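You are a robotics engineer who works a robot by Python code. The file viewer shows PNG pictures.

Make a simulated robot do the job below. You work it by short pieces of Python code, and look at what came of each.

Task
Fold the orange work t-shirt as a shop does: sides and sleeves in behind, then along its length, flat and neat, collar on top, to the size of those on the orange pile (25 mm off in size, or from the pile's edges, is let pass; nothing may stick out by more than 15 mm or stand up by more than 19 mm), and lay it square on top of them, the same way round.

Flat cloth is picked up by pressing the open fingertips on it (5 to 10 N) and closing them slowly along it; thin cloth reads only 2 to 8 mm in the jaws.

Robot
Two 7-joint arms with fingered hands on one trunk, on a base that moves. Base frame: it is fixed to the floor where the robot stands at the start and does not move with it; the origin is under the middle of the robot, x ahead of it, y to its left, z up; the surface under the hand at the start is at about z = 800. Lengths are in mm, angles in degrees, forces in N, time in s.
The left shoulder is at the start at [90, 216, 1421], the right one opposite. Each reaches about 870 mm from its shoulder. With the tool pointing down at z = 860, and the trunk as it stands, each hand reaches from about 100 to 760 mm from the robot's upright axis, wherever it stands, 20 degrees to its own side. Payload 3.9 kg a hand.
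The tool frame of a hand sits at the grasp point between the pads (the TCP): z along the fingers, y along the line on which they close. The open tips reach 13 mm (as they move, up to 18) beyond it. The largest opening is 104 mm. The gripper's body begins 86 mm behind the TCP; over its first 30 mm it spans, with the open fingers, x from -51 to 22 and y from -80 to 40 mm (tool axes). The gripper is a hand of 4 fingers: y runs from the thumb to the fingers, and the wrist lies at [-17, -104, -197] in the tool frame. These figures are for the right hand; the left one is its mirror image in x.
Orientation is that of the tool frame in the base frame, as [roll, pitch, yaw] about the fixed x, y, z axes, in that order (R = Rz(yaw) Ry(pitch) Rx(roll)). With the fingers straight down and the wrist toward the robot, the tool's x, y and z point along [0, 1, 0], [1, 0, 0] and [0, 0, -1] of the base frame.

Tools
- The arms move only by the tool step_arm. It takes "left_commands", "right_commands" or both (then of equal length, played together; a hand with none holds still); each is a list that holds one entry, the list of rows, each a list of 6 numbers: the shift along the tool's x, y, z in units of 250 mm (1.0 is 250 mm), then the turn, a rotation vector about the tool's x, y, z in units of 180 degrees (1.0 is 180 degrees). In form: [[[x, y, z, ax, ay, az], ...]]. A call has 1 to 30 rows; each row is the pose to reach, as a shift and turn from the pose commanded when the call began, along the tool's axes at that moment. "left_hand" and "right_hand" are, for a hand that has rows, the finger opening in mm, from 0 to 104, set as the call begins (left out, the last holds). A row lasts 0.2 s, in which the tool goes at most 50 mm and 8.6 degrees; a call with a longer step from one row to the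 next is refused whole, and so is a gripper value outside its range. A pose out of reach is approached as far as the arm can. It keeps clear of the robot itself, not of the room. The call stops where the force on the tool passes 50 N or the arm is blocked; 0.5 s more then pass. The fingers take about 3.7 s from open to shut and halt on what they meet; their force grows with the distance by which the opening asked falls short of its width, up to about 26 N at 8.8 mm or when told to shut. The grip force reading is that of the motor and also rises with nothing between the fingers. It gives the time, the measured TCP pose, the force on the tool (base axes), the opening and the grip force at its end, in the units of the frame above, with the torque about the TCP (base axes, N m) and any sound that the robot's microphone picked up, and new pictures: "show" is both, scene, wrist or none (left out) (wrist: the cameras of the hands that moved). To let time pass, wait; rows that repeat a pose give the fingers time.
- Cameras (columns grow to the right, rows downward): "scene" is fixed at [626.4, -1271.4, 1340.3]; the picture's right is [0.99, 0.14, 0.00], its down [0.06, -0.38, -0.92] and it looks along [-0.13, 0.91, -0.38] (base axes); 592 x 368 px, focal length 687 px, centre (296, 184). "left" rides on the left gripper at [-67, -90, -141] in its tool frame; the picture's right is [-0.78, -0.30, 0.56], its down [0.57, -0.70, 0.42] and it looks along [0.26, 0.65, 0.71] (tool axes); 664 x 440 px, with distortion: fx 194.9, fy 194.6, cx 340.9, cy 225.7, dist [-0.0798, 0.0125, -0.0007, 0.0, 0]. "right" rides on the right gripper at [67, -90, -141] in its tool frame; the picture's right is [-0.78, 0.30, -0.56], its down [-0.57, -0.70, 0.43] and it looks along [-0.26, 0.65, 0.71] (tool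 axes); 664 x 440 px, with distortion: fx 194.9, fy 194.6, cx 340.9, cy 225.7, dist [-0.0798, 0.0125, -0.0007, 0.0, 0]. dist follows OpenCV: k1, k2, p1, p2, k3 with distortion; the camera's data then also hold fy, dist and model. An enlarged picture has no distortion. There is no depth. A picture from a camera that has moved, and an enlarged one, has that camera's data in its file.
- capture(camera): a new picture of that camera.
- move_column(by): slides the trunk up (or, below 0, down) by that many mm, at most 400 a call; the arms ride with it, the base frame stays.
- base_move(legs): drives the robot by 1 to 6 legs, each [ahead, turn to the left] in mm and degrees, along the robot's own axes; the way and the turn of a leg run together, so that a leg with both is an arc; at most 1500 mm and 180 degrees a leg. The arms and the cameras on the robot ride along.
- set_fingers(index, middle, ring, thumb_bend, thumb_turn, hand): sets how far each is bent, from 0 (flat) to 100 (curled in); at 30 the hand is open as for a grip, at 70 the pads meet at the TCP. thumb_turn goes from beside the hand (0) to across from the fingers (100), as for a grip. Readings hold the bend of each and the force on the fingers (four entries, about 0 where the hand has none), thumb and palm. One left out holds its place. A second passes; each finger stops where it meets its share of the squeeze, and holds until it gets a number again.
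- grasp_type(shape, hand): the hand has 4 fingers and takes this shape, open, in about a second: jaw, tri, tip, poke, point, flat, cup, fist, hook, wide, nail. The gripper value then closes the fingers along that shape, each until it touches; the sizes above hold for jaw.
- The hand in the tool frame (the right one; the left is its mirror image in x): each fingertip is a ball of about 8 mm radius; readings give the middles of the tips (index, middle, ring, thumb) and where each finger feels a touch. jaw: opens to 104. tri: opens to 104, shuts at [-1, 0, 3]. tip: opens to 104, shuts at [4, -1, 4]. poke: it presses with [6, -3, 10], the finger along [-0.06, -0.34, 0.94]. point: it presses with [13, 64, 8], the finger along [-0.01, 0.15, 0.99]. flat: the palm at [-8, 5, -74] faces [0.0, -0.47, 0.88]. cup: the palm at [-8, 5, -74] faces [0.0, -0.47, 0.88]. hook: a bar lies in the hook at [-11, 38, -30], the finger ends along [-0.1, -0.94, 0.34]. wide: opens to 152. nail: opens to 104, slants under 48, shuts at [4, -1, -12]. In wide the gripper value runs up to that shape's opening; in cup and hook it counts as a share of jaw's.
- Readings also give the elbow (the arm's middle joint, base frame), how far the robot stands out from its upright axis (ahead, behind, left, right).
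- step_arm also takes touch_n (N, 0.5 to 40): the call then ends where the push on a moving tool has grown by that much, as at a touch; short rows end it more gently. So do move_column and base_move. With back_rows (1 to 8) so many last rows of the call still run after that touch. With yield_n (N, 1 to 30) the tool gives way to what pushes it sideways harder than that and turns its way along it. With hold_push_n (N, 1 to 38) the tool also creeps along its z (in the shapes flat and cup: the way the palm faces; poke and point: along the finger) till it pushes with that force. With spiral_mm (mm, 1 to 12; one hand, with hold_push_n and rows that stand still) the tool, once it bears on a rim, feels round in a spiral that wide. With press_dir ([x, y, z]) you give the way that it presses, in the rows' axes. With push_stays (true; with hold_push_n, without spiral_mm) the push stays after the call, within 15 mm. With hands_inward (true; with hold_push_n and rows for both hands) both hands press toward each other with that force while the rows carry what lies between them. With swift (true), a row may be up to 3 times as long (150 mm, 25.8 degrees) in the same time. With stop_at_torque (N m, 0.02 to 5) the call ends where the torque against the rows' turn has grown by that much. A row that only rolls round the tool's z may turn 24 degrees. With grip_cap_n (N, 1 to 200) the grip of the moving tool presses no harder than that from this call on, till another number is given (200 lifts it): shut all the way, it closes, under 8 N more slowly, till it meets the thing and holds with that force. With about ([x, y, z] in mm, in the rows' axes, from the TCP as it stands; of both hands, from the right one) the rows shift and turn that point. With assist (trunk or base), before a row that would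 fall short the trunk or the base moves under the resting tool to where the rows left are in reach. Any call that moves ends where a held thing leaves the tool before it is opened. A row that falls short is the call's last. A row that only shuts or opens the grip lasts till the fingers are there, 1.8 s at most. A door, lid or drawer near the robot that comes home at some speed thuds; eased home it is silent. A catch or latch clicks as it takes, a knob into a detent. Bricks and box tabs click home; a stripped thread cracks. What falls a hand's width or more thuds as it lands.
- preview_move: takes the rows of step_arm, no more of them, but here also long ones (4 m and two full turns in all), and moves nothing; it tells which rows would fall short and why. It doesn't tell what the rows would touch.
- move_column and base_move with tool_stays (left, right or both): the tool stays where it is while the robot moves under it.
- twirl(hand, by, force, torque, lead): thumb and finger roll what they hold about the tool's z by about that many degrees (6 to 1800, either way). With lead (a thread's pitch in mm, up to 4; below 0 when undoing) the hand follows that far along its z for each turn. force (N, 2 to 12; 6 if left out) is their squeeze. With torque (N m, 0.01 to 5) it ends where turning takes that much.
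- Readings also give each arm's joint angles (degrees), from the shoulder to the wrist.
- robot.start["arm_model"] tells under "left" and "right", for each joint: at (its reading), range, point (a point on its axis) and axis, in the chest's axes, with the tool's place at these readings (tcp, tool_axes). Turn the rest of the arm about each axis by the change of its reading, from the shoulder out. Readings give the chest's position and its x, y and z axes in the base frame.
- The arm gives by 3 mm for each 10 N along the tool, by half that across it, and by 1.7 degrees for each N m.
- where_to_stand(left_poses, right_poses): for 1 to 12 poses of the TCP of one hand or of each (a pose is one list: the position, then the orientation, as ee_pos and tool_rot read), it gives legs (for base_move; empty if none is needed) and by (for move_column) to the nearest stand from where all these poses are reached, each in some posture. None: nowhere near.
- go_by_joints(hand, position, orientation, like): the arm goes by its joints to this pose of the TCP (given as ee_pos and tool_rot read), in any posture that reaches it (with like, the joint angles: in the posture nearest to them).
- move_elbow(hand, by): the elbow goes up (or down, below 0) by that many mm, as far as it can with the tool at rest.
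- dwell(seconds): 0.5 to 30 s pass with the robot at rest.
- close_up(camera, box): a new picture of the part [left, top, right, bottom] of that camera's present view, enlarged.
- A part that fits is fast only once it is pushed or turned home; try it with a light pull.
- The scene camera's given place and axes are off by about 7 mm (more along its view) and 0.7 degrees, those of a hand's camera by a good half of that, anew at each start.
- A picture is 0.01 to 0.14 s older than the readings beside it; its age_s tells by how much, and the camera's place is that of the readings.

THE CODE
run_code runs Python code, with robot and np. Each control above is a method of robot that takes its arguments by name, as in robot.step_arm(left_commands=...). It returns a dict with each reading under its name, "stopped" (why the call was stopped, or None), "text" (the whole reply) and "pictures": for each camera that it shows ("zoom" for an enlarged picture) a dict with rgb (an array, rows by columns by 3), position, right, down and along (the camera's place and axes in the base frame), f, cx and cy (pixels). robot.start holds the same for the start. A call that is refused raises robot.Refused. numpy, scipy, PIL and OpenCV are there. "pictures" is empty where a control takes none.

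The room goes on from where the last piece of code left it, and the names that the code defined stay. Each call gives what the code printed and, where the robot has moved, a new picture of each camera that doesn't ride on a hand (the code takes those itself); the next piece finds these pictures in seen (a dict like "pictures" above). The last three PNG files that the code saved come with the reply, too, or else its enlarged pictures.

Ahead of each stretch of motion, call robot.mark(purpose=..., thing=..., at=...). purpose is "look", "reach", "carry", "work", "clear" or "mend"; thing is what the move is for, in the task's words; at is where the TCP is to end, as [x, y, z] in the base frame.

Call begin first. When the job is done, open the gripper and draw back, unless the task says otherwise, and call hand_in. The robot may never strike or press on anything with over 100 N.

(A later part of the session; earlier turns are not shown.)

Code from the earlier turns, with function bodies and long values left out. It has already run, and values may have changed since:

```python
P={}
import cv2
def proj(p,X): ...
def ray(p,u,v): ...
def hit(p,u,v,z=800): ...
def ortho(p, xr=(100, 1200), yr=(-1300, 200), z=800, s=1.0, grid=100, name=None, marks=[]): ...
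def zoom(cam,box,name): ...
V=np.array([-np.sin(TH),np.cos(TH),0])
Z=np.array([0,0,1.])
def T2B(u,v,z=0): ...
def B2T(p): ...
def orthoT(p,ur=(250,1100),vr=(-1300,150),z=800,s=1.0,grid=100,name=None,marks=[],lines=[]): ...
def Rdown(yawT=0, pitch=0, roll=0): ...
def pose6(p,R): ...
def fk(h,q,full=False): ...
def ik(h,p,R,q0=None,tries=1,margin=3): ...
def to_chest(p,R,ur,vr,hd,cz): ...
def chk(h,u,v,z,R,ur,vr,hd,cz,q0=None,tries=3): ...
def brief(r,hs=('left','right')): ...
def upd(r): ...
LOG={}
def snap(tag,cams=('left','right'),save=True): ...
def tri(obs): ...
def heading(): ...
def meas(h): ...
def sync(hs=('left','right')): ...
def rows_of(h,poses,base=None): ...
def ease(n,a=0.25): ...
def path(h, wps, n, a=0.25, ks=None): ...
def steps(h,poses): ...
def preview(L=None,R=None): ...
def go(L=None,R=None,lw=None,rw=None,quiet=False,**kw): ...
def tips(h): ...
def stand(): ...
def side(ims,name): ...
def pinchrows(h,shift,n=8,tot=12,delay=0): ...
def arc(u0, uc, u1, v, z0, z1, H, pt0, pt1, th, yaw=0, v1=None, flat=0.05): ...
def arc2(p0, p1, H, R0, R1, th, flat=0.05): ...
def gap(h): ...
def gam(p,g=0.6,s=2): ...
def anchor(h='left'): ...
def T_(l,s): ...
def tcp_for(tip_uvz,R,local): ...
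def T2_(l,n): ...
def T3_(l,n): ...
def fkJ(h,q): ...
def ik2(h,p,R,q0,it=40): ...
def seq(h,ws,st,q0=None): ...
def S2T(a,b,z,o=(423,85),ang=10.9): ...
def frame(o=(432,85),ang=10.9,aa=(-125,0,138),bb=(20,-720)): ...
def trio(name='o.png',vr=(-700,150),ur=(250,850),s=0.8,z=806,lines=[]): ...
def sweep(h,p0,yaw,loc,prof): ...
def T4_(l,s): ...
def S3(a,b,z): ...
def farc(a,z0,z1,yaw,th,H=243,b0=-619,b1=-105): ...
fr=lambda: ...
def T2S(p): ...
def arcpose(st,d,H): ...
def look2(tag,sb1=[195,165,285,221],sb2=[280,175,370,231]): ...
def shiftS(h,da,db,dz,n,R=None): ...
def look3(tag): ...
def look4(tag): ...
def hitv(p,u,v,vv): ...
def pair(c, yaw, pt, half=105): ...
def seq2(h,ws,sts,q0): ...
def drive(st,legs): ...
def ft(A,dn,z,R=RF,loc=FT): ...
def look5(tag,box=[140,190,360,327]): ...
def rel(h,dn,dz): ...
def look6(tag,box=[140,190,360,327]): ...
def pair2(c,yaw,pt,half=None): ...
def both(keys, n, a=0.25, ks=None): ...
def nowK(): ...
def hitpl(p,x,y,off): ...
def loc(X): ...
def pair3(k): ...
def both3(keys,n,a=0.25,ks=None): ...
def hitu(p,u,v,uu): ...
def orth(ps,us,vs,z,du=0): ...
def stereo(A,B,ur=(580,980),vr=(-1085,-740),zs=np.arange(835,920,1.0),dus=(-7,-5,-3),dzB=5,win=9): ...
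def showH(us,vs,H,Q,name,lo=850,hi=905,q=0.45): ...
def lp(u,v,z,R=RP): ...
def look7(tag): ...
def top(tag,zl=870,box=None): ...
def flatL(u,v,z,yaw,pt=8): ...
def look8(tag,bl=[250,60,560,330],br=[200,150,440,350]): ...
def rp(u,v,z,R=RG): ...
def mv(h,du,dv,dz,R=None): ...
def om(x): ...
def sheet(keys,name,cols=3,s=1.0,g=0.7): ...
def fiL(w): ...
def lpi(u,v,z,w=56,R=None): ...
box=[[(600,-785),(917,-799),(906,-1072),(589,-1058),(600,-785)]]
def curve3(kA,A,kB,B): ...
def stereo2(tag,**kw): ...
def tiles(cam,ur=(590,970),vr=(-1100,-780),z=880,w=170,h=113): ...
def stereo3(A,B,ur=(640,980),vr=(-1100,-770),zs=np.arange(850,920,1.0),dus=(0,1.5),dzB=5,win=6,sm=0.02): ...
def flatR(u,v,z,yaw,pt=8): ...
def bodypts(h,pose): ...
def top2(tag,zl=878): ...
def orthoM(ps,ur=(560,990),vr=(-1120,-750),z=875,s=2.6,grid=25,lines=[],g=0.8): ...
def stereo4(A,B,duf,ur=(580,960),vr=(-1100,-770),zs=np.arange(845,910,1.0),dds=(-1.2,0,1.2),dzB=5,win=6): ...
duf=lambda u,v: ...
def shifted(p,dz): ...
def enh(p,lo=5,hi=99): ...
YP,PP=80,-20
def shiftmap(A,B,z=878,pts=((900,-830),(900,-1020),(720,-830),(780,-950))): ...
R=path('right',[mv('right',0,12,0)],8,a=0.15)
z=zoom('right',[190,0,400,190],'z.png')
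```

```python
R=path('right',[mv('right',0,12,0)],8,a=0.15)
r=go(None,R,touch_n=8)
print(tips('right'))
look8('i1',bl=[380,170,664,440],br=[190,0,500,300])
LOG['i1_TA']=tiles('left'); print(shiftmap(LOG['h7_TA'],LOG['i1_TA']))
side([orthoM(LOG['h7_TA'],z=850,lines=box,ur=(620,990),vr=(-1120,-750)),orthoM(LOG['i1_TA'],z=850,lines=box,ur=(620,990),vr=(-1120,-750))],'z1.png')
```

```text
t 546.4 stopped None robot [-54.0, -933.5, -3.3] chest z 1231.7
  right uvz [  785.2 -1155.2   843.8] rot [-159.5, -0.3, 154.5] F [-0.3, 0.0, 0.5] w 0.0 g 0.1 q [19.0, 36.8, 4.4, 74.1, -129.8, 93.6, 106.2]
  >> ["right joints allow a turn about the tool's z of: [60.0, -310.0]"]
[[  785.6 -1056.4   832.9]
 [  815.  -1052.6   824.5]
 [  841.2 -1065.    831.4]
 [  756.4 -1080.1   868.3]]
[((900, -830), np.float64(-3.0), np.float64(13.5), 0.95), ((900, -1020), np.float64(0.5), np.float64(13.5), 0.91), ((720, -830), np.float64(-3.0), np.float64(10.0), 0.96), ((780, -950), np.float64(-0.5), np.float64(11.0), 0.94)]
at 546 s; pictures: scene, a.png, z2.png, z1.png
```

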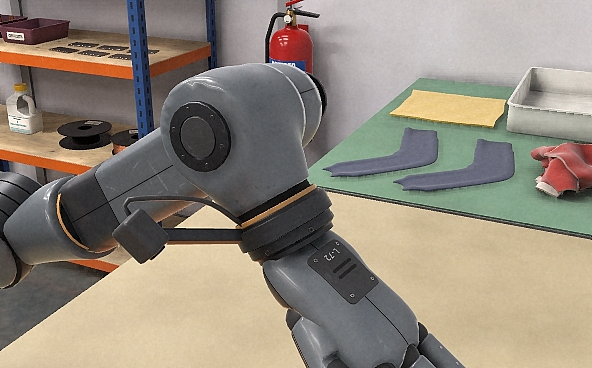

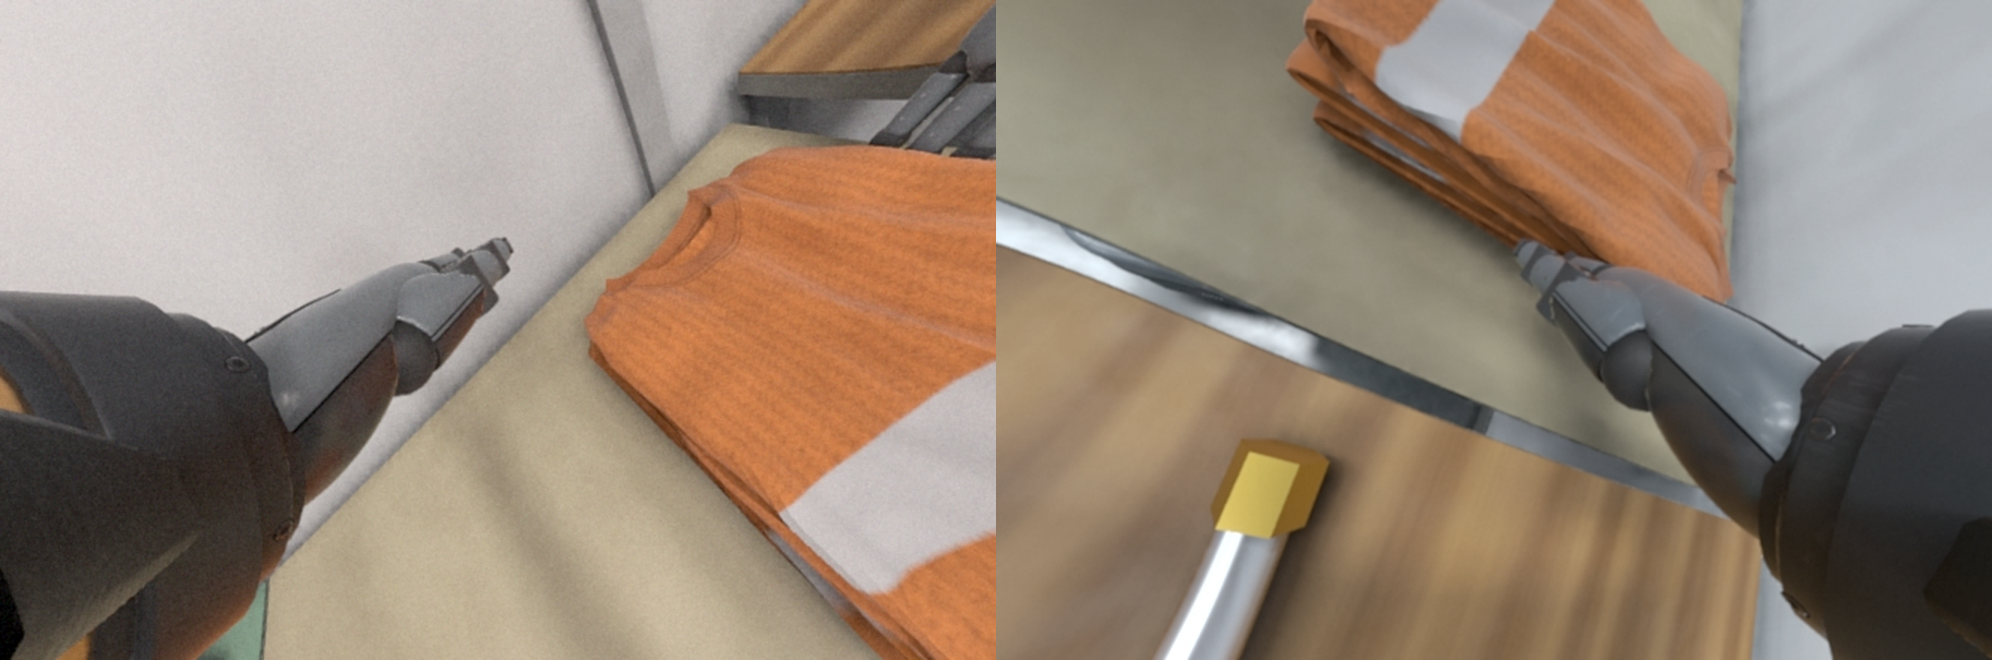

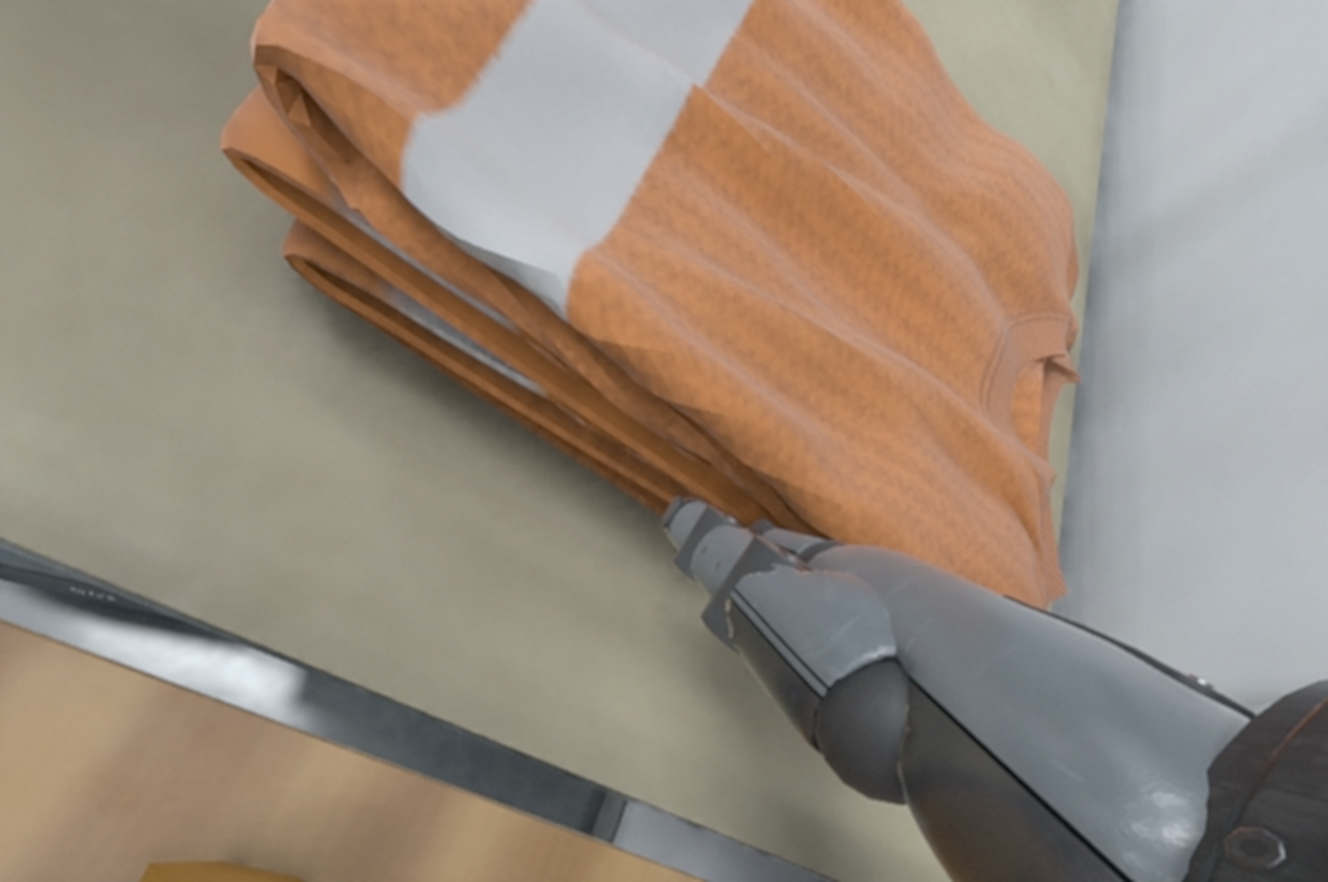

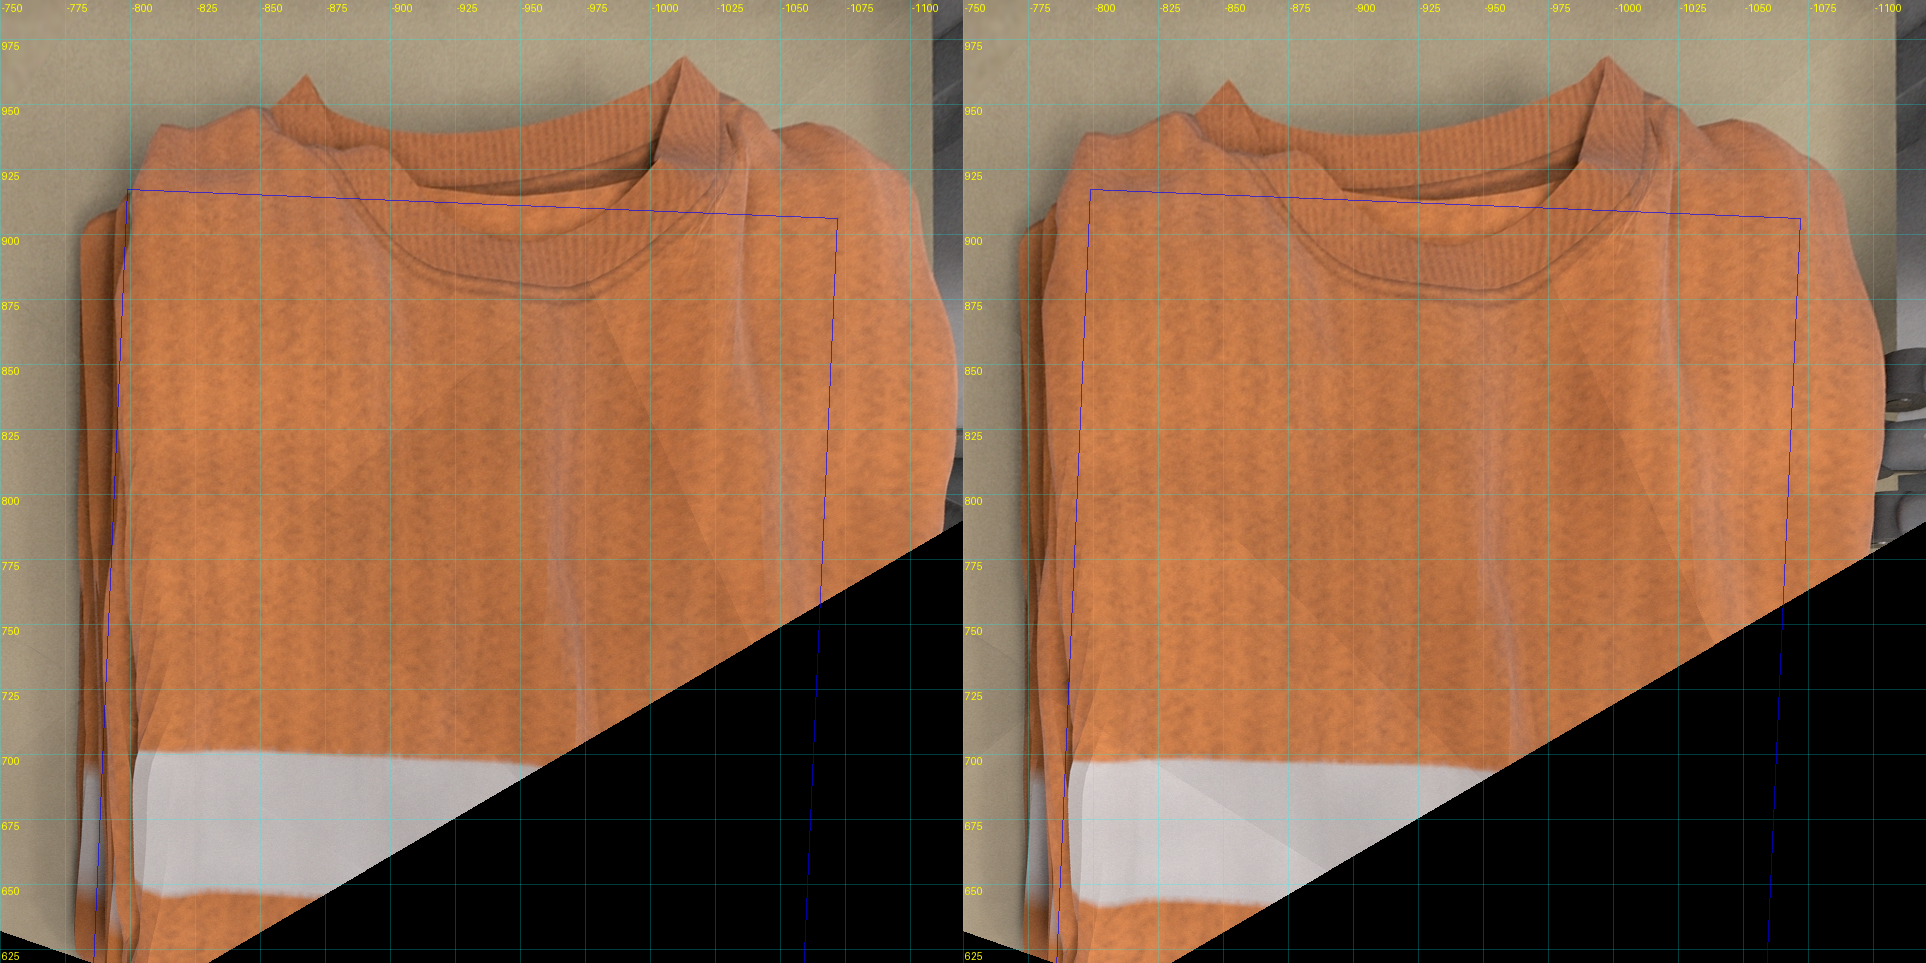

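```python
box=[[(597,-777.5),(914,-785),(908,-1058),(591,-1050.5),(597,-777.5)]]
robot.mark(purpose='work',thing='orange work t-shirt: centre the collar end on the pile',at=list(map(float,T2B(*flatR(874,-1012,877,44,17)[0]))))
R=path('right',[flatR(815,-1088,832,YP,PP),flatR(822,-1092,895,74,-14),flatR(855,-1055,935,56,4),flatR(874,-1025,912,44,17)],20)
L=path('left',[flatL(890,-800,965,-35,10),flatL(884,-842,914,-46,19)],20)
preview(L,R)
for i in (3,5,7,10,13,16,19): print(i,bodypts('right',R[i]))
print(bodypts('left',L[-1]))
L2=[(L[-1][0]-Z*42,L[-1][1])]; R2=[(R[-1][0]-Z*38+V*12,R[-1][1])]
preview(L+L2,R+R2)
```

```text
L steps [14.4  2.8]
R steps [29.3  3.9]
every row is in reach
left fingertips at the last pose, as now bent (base frame): [[598.0, -1050.0, 913.0], [627.0, -1046.0, 912.0], [648.0, -1025.0, 912.0], [555.0, -1022.0, 921.0]]
right fingertips at the last pose, as now bent (base frame): [[546.0, -1201.0, 910.0], [570.0, -1220.0, 908.0], [575.0, -1250.0, 910.0], [496.0, -1201.0, 921.0]]
3 {'cam': array([  714., -1215.,  1014.]), 'wrist': array([  797., -1223.,  1071.]), 'idx': array([  784., -1091.,   835.]), 'mid': array([  815., -1088.,   832.]), 'ring': array([  842., -1102.,   835.]), 'thumb': array([  755., -1119.,   869.])}
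5 {'cam': array([  704., -1223.,  1056.]), 'wrist': array([  786., -1244.,  1114.]), 'idx': array([  789., -1092.,   890.]), 'mid': array([  820., -1091.,   888.]), 'ring': array([  846., -1108.,   890.]), 'thumb': array([  757., -1120.,   921.])}
7 {'cam': array([  696., -1224.,  1059.]), 'wrist': array([  772., -1257.,  1117.]), 'idx': array([  799., -1088.,   907.]), 'mid': array([  830., -1090.,   906.]), 'ring': array([  854., -1109.,   908.]), 'thumb': array([  763., -1115.,   935.])}
10 {'cam': array([  683., -1200.,  1051.]), 'wrist': array([  751., -1251.,  1108.]), 'idx': array([  815., -1063.,   925.]), 'mid': array([  845., -1069.,   925.]), 'ring': array([  866., -1092.,   925.]), 'thumb': array([  774., -1087.,   946.])}
13 {'cam': array([  671., -1170.,  1034.]), 'wrist': array([  726., -1236.,  1088.]), 'idx': array([  830., -1038.,   936.]), 'mid': array([  859., -1049.,   937.]), 'ring': array([  877., -1074.,   936.]), 'thumb': array([  784., -1059.,   951.])}
16 {'cam': array([  662., -1137.,   990.]), 'wrist': array([  704., -1214.,  1041.]), 'idx': array([  843., -1017.,   918.]), 'mid': array([  870., -1031.,   921.]), 'ring': array([  885., -1058.,   918.]), 'thumb': array([  794., -1034.,   928.])}
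19 {'cam': array([  659., -1124.,   971.]), 'wrist': array([  696., -1205.,  1021.]), 'idx': array([  847., -1009.,   909.]), 'mid': array([  874., -1025.,   912.]), 'ring': array([  887., -1053.,   909.]), 'thumb': array([  797., -1024.,   917.])}
{'cam': array([ 672., -734.,  966.]), 'wrist': array([ 710., -653., 1014.]), 'idx': array([ 857., -857.,  911.]), 'mid': array([ 884., -842.,  914.]), 'ring': array([ 898., -815.,  911.]), 'thumb': array([ 807., -840.,  917.])}
L steps [42.   2.8]
R steps [39.8  3.9]
every row is in reach
left fingertips at the last pose, as now bent (base frame): [[598.0, -1050.0, 871.0], [627.0, -1046.0, 870.0], [648.0, -1025.0, 870.0], [555.0, -1022.0, 879.0]]
right fingertips at the last pose, as now bent (base frame): [[549.0, -1190.0, 872.0], [573.0, -1209.0, 870.0], [578.0, -1238.0, 871.0], [499.0, -1190.0, 883.0]]
at 546 s; pictures: scene
```

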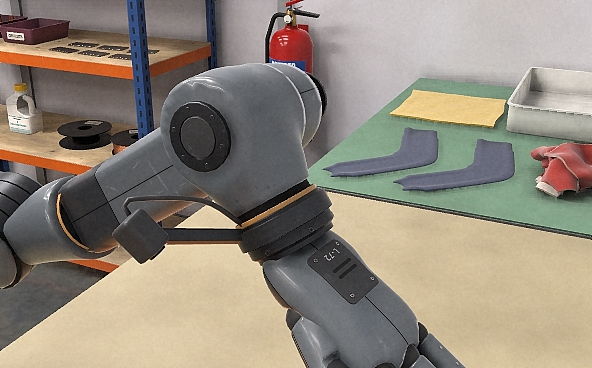

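```python
R=path('right',[flatR(815,-1090,830,YP,PP),flatR(822,-1094,895,74,-14),flatR(855,-1055,935,56,4),flatR(874,-1025,912,44,17)],21,a=0.15,ks=[0,0.17,0.45,0.75,1])
L=path('left',[flatL(890,-800,965,-35,10),flatL(884,-842,914,-46,19)],21)
preview(L,R)
r=go(L,R)
L=path('left',[flatL(884,-842,875,-46,19)],7,a=0.15)
R=path('right',[flatR(874,-1025,878,44,17)],7,a=0.15)
r=go(L,R,touch_n=9)
print(tips('left'),tips('right'))
look8('i2',bl=[250,100,520,300],br=[200,150,440,310])
```

```text
L steps [13.9  2.7]
R steps [17.2  4.7]
every row is in reach
left fingertips at the last pose, as now bent (base frame): [[598.0, -1050.0, 913.0], [627.0, -1046.0, 912.0], [648.0, -1025.0, 912.0], [555.0, -1022.0, 921.0]]
right fingertips at the last pose, as now bent (base frame): [[546.0, -1201.0, 910.0], [570.0, -1220.0, 908.0], [575.0, -1250.0, 910.0], [496.0, -1201.0, 921.0]]
t 551.1 stopped None robot [-54.0, -933.5, -3.3] chest z 1232.3
  left uvz [ 809.8 -782.1  858. ] rot [161.1, -0.5, 28.5] F [0.4, -0.1, 0.3] w 0.0 g 0.0 q [26.8, 11.8, -12.0, 67.2, -117.2, 53.7, 120.2]
  right uvz [  797.5 -1084.4   859.6] rot [163.5, 0.2, 118.6] F [0.2, -0.1, -0.3] w 0.0 g 0.1 q [1.3, 14.9, 21.6, 91.6, -122.6, 66.2, 121.1]
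  >> ["left joints allow a turn about the tool's z of: [70.0, -40.0]", "right joints allow a turn about the tool's z of: [40.0, -340.0]"]
t 553.3 stopped None robot [-54.0, -933.5, -3.3] chest z 1231.5
  left uvz [ 810.3 -781.5  820.2] rot [161.1, -0.5, 28.5] F [0.5, -0.2, 0.9] w 0.0 g 0.2 q [27.1, 12.2, -15.2, 60.8, -111.6, 48.5, 114.2]
  right uvz [  796.7 -1084.6   827.4] rot [163.3, 0.1, 118.7] F [0.7, -0.3, 1.8] w 96.0 g 0.0 q [0.8, 13.6, 21.2, 87.3, -121.2, 63.1, 116.1]
  >> ["left joints allow a turn about the tool's z of: [60.0, -40.0]", "right joints allow a turn about the tool's z of: [50.0, -360.0]"]
[[ 855.6 -852.7  874.9]
 [ 882.6 -841.4  873.6]
 [ 897.4 -815.3  874.4]
 [ 806.5 -837.3  882.9]] [[  846.1 -1013.5   878.6]
 [  873.9 -1026.1   877.4]
 [  885.3 -1052.8   878.8]
 [  796.5 -1026.7   888.3]]
at 554 s; pictures: scene, a.png, z1.png, z2.png
```

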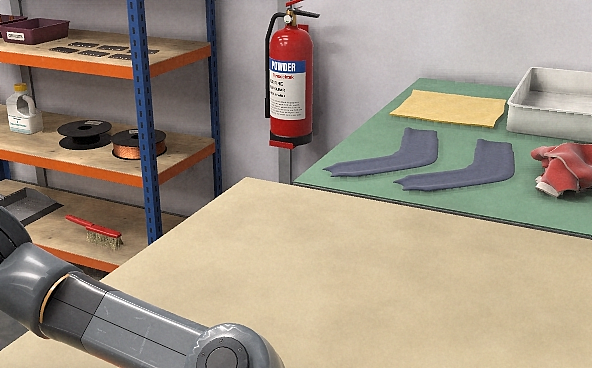

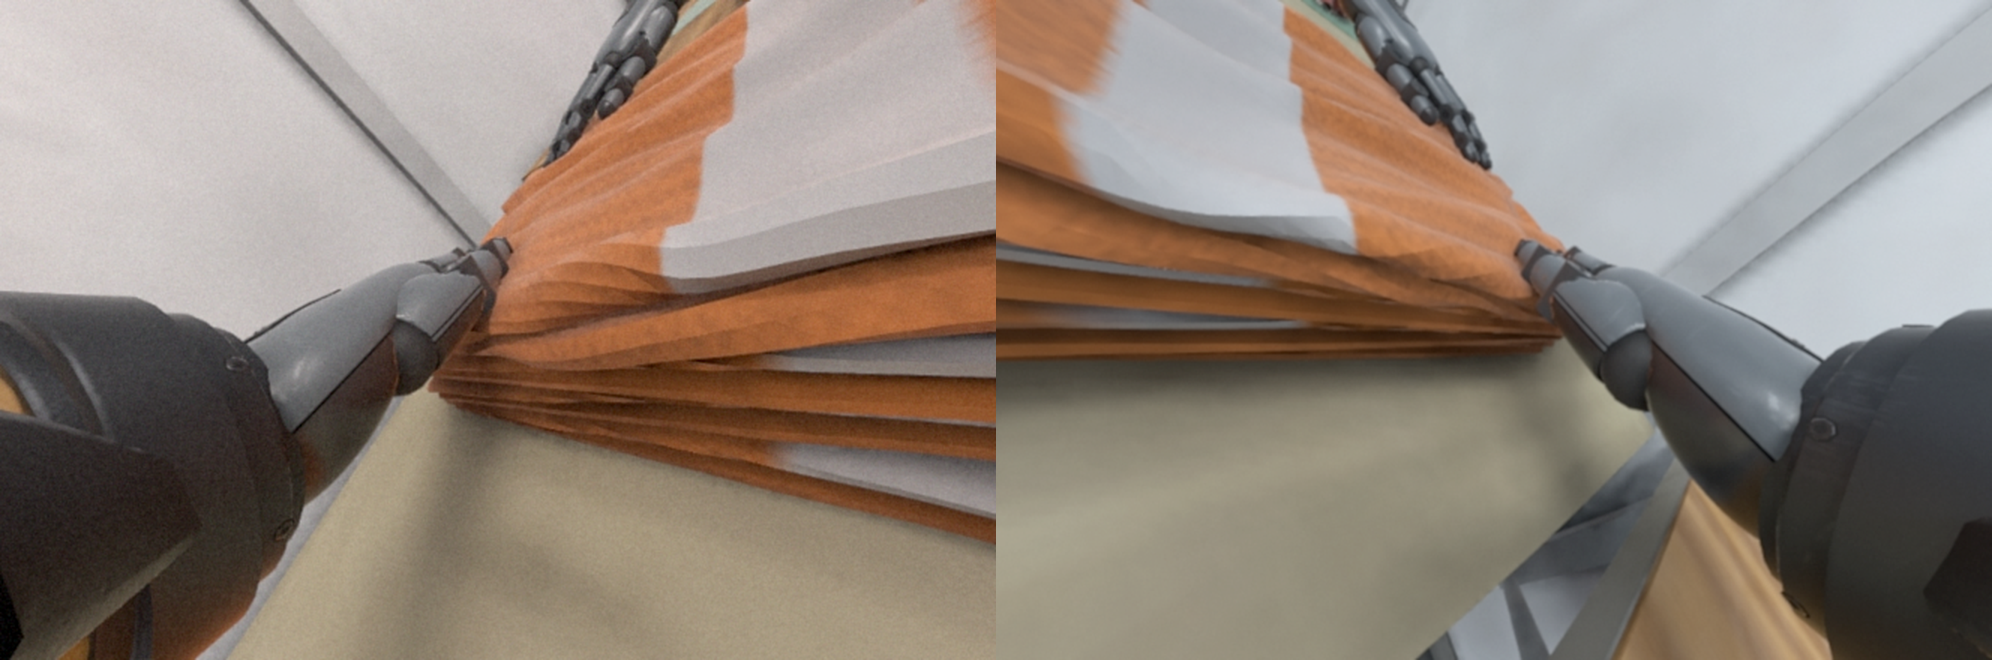

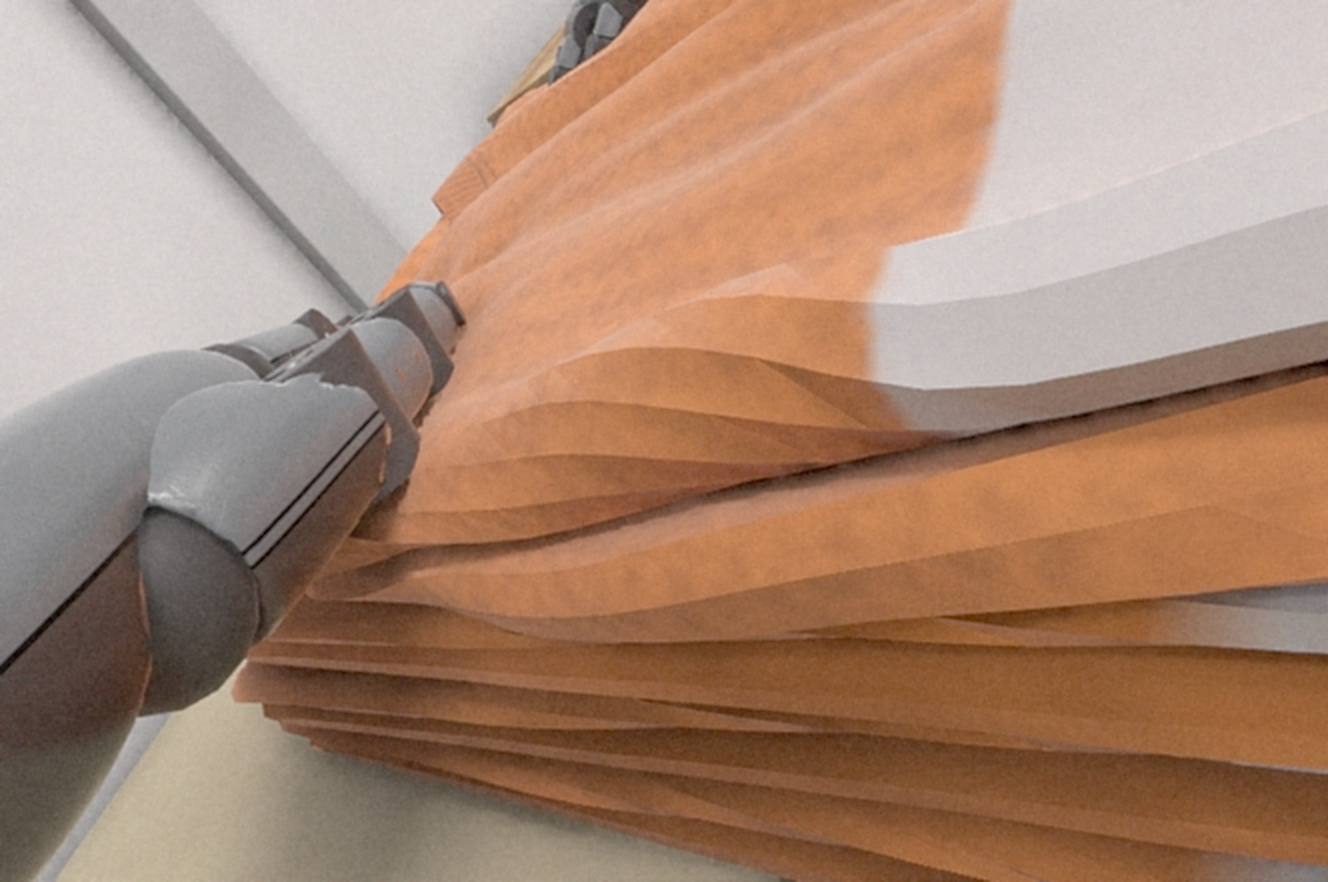

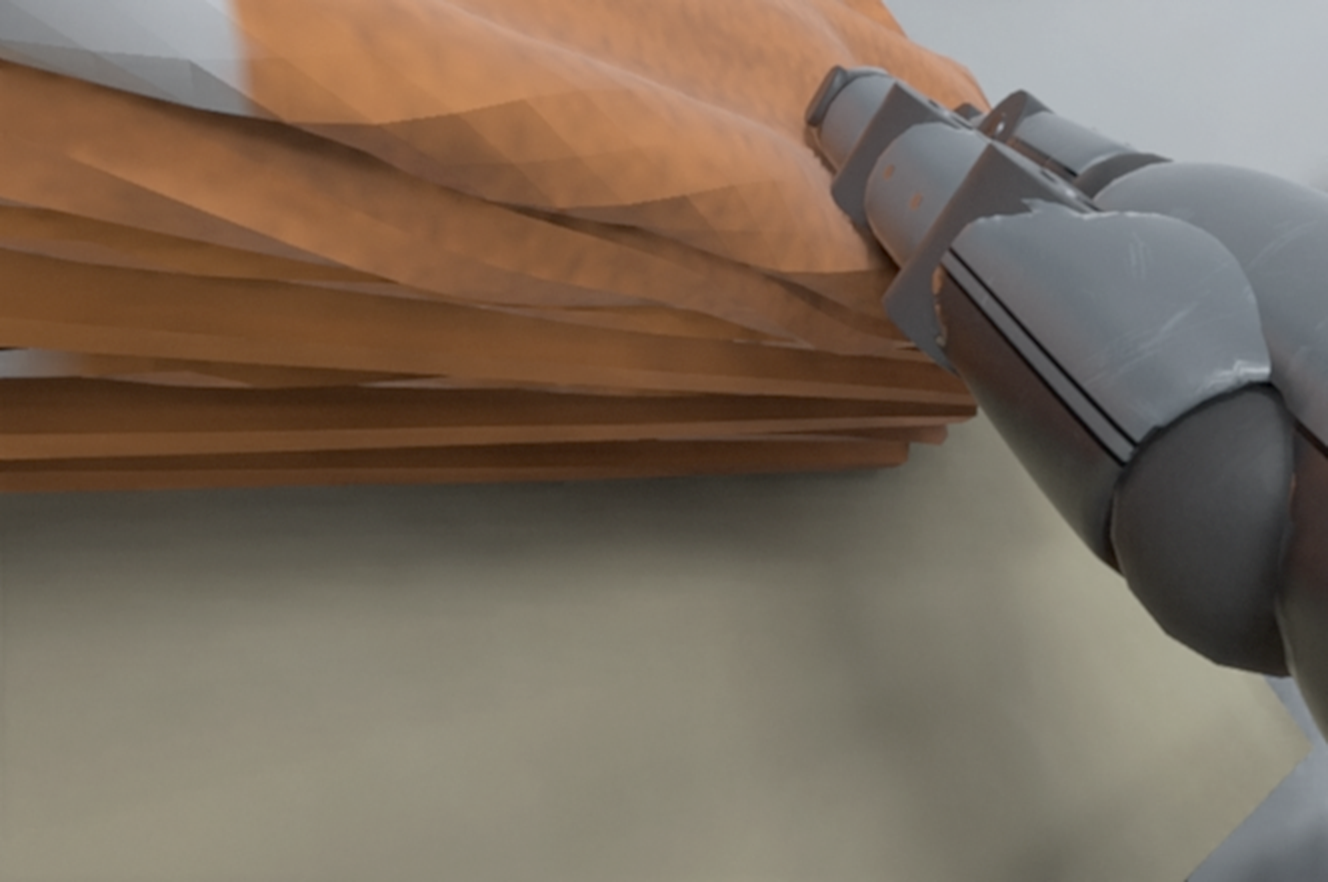

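```python
L=path('left',[mv('left',0,0,-8)],4); R=path('right',[mv('right',0,0,-5)],4)
r=go(L,R,touch_n=9)
snap('i3',save=False); LOG['i3_l']=zoom('left',[300,60,460,200],'z.png'); LOG['i3_r']=zoom('right',[200,150,440,310],'z.png')
R=path('right',[mv('right',-1.5,20,0)],11)
r=go(None,R)
print(tips('left'),tips('right'),r['left_wrist_force'])
look8('i4',bl=[300,60,460,200],br=[200,150,440,310])
side([gam(LOG['i3_l'],0.7,1.45),gam(LOG['i4_l'],0.7,1.45)],'z1.png'); side([gam(LOG['i3_r'],0.6,1.45),gam(LOG['i4_r'],0.6,1.45)],'z2.png')
```

```text
t 554.8 stopped None robot [-54.0, -933.5, -3.3] chest z 1231.6
  left uvz [ 810.2 -781.3  814.2] rot [160.6, -0.5, 28.6] F [0.2, -0.8, 4.5] w 0.0 g 0.1 q [27.2, 12.5, -16.3, 59.3, -109.3, 47.1, 112.5]
  right uvz [  796.6 -1084.4   824.5] rot [162.7, 0.2, 118.5] F [0.9, -0.1, 4.1] w 96.0 g 0.1 q [0.6, 13.2, 21.3, 86.6, -120.7, 62.3, 115.1]
  >> ["left joints allow a turn about the tool's z of: [60.0, -40.0]", "right joints allow a turn about the tool's z of: [50.0, -360.0]"]
t 558.4 stopped None robot [-54.0, -933.5, -3.3] chest z 1231.4
  right uvz [  795.7 -1066.8   824.4] rot [162.4, 0.1, 118.1] F [-0.9, -3.2, 4.3] w 0.0 g 0.0 q [0.3, 11.8, 19.7, 88.0, -122.3, 60.9, 116.9]
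  >> ["right joints allow a turn about the tool's z of: [40.0, -360.0]"]
[[ 853.8 -853.1  869.8]
 [ 883.2 -841.5  868.8]
 [ 896.7 -815.2  870.8]
 [ 807.1 -836.1  878. ]] [[  844.6  -997.1   875.7]
 [  872.8 -1009.7   875.9]
 [  883.9 -1036.5   877.1]
 [  795.4 -1009.6   886. ]] [0.7, -0.5, 4.1]
at 559 s; pictures: scene, a.png, z1.png, z2.png
```

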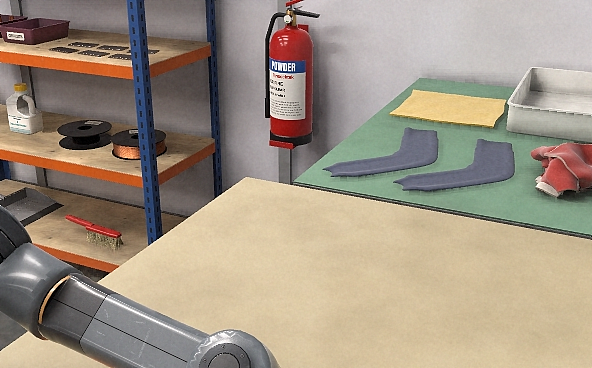

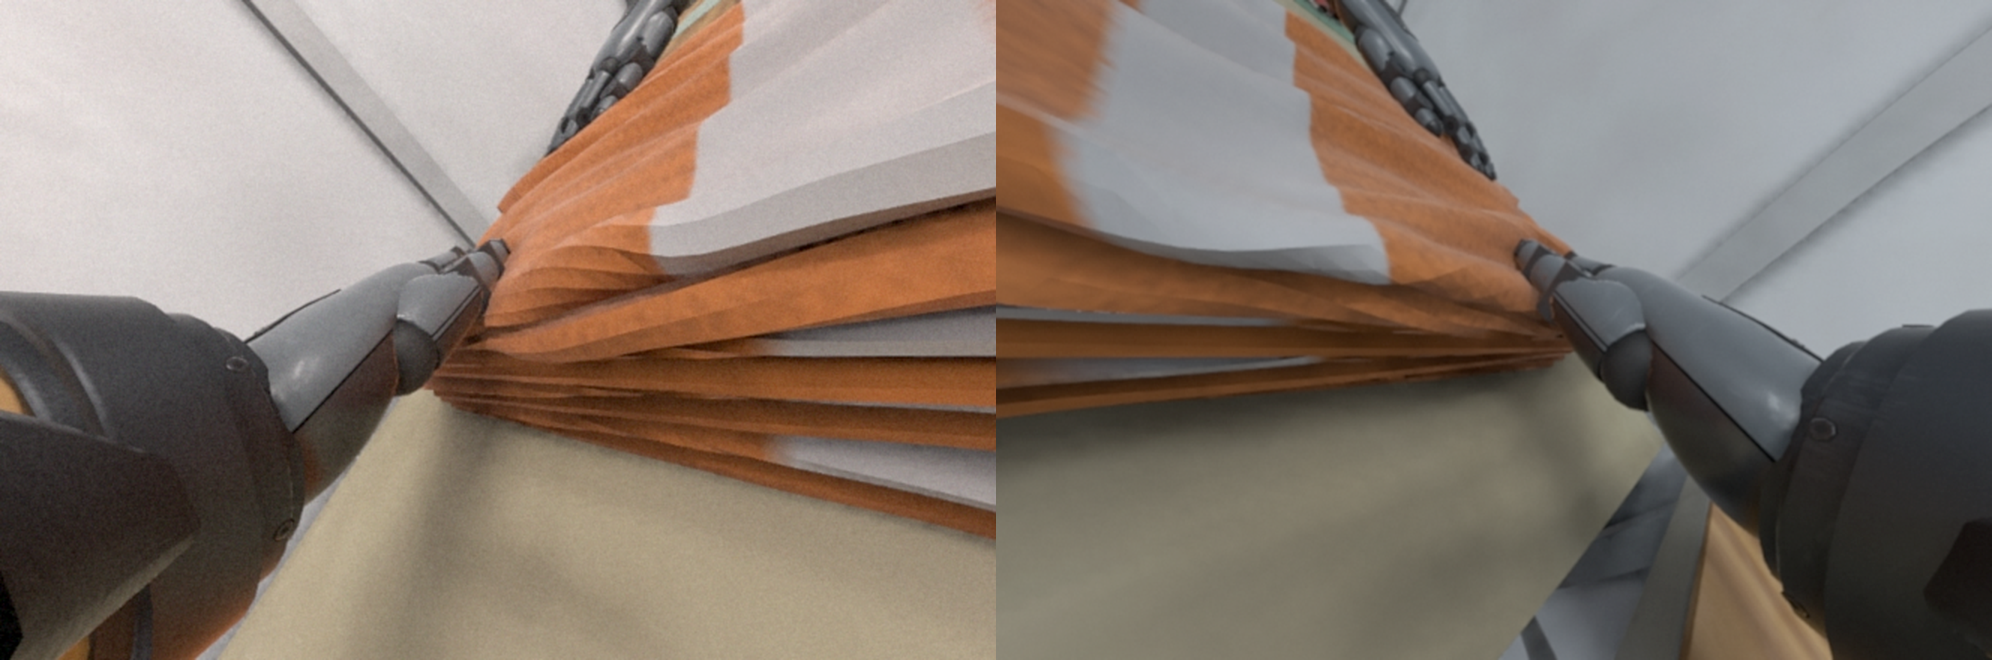

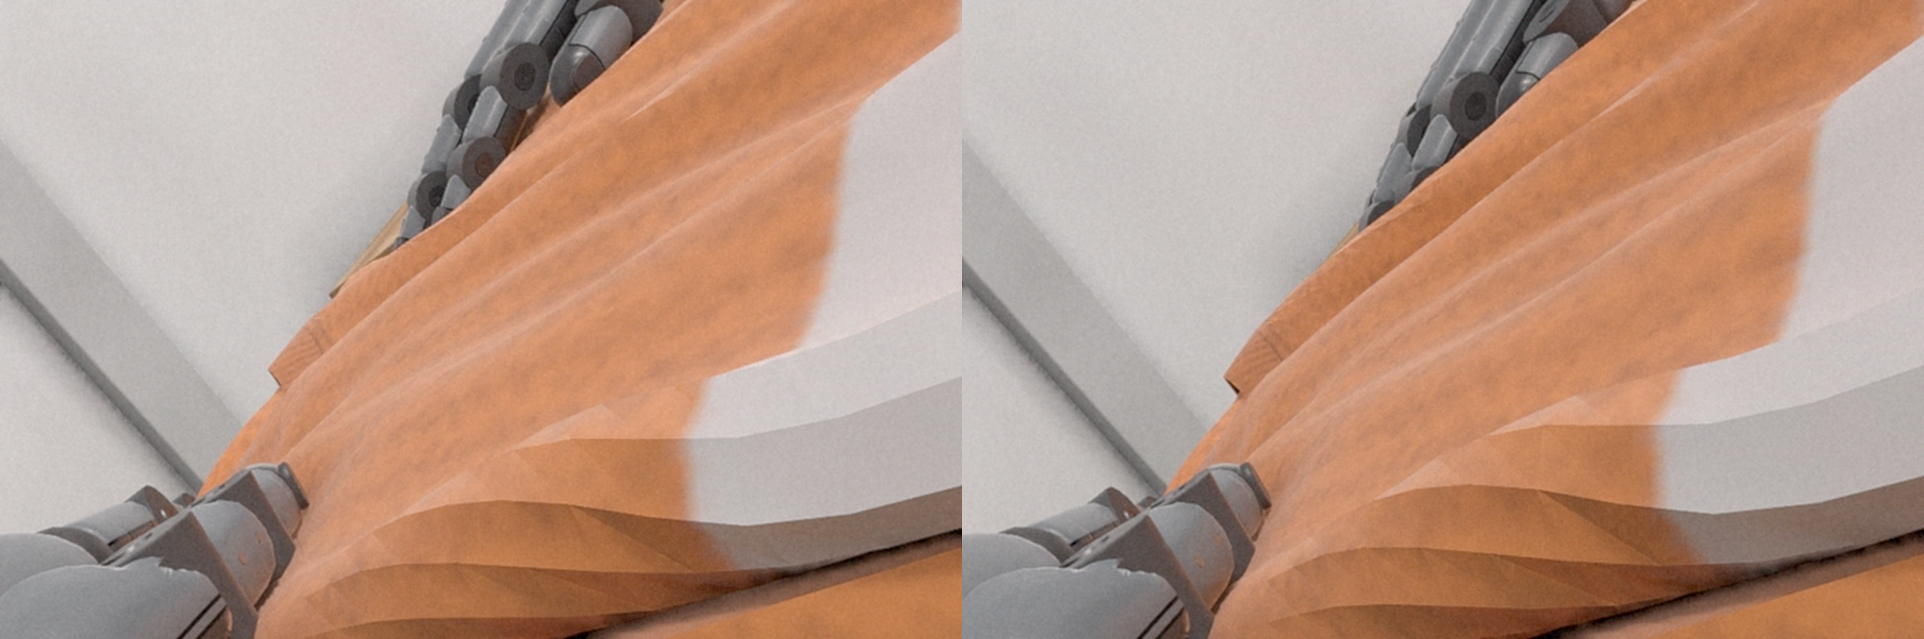

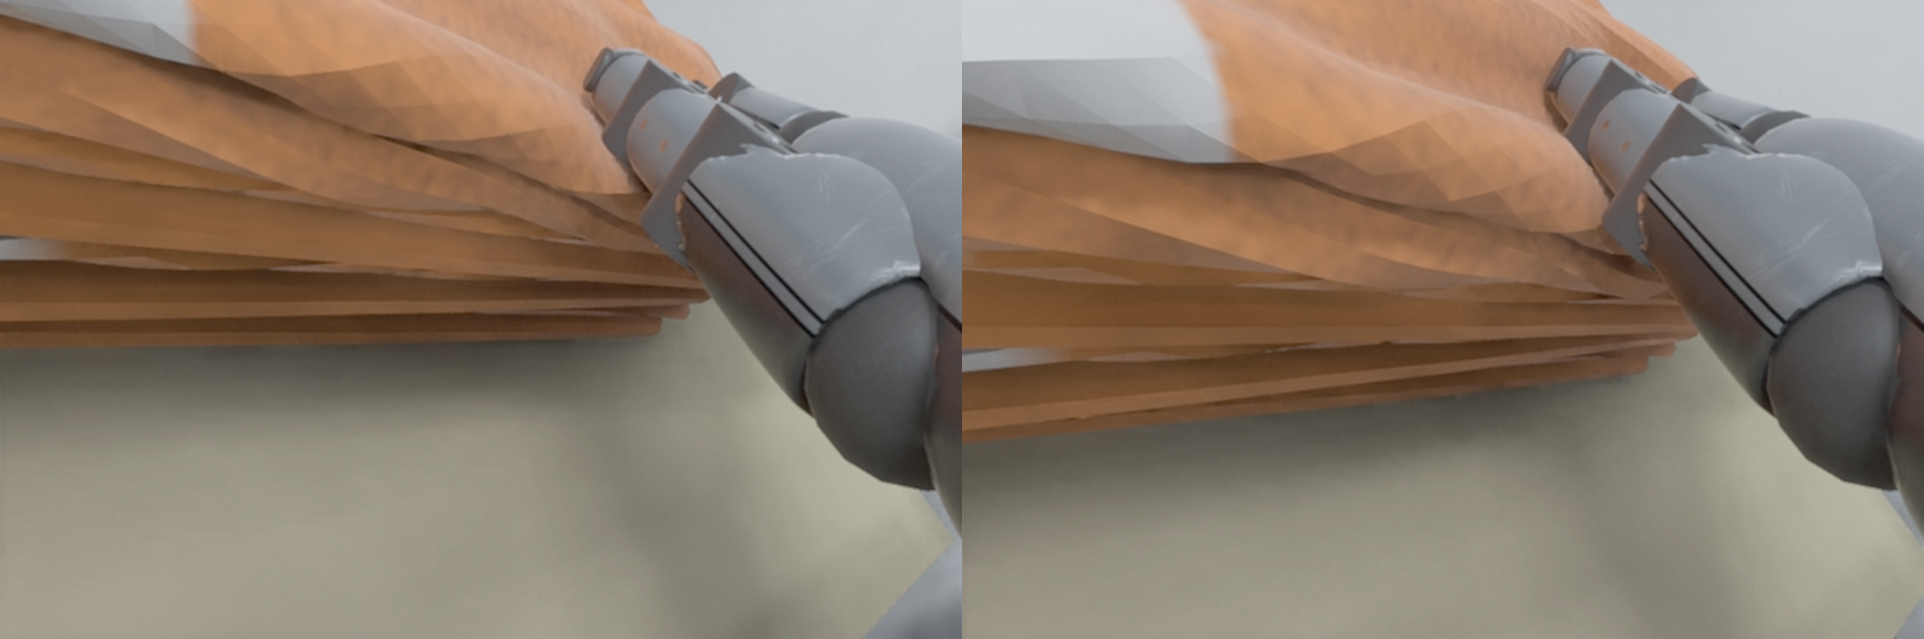

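```python
R=path('right',[mv('right',0,0,20),flatR(868,-1019,935,42,14)],8)
r=go(None,R)
look8('i5',bl=[300,60,460,200],br=[200,150,440,310])
side([orthoM([LOG['h6_right'],LOG['h6_r']],ur=(700,960),vr=(-1120-13,-950-13),z=866,s=4),orthoM([P['right'],LOG['i5_r']],ur=(700,960),vr=(-1120,-950),z=866,s=4,lines=box)],'z2.png')
side([gam(LOG['i4_l'],0.7,1.45),gam(LOG['i5_l'],0.7,1.45)],'z1.png')
```

```text
t 560.9 stopped None robot [-54.0, -933.5, -3.3] chest z 1231.6
  right uvz [  787.1 -1077.7   888. ] rot [166.5, -0.1, 116.5] F [0.3, 0.2, -0.3] w 0.0 g 0.1 q [1.3, 15.8, 21.0, 98.8, -127.9, 70.6, 130.8]
  >> ["right joints allow a turn about the tool's z of: [40.0, -340.0]"]
at 561 s; pictures: scene, a.png, z2.png, z1.png
```

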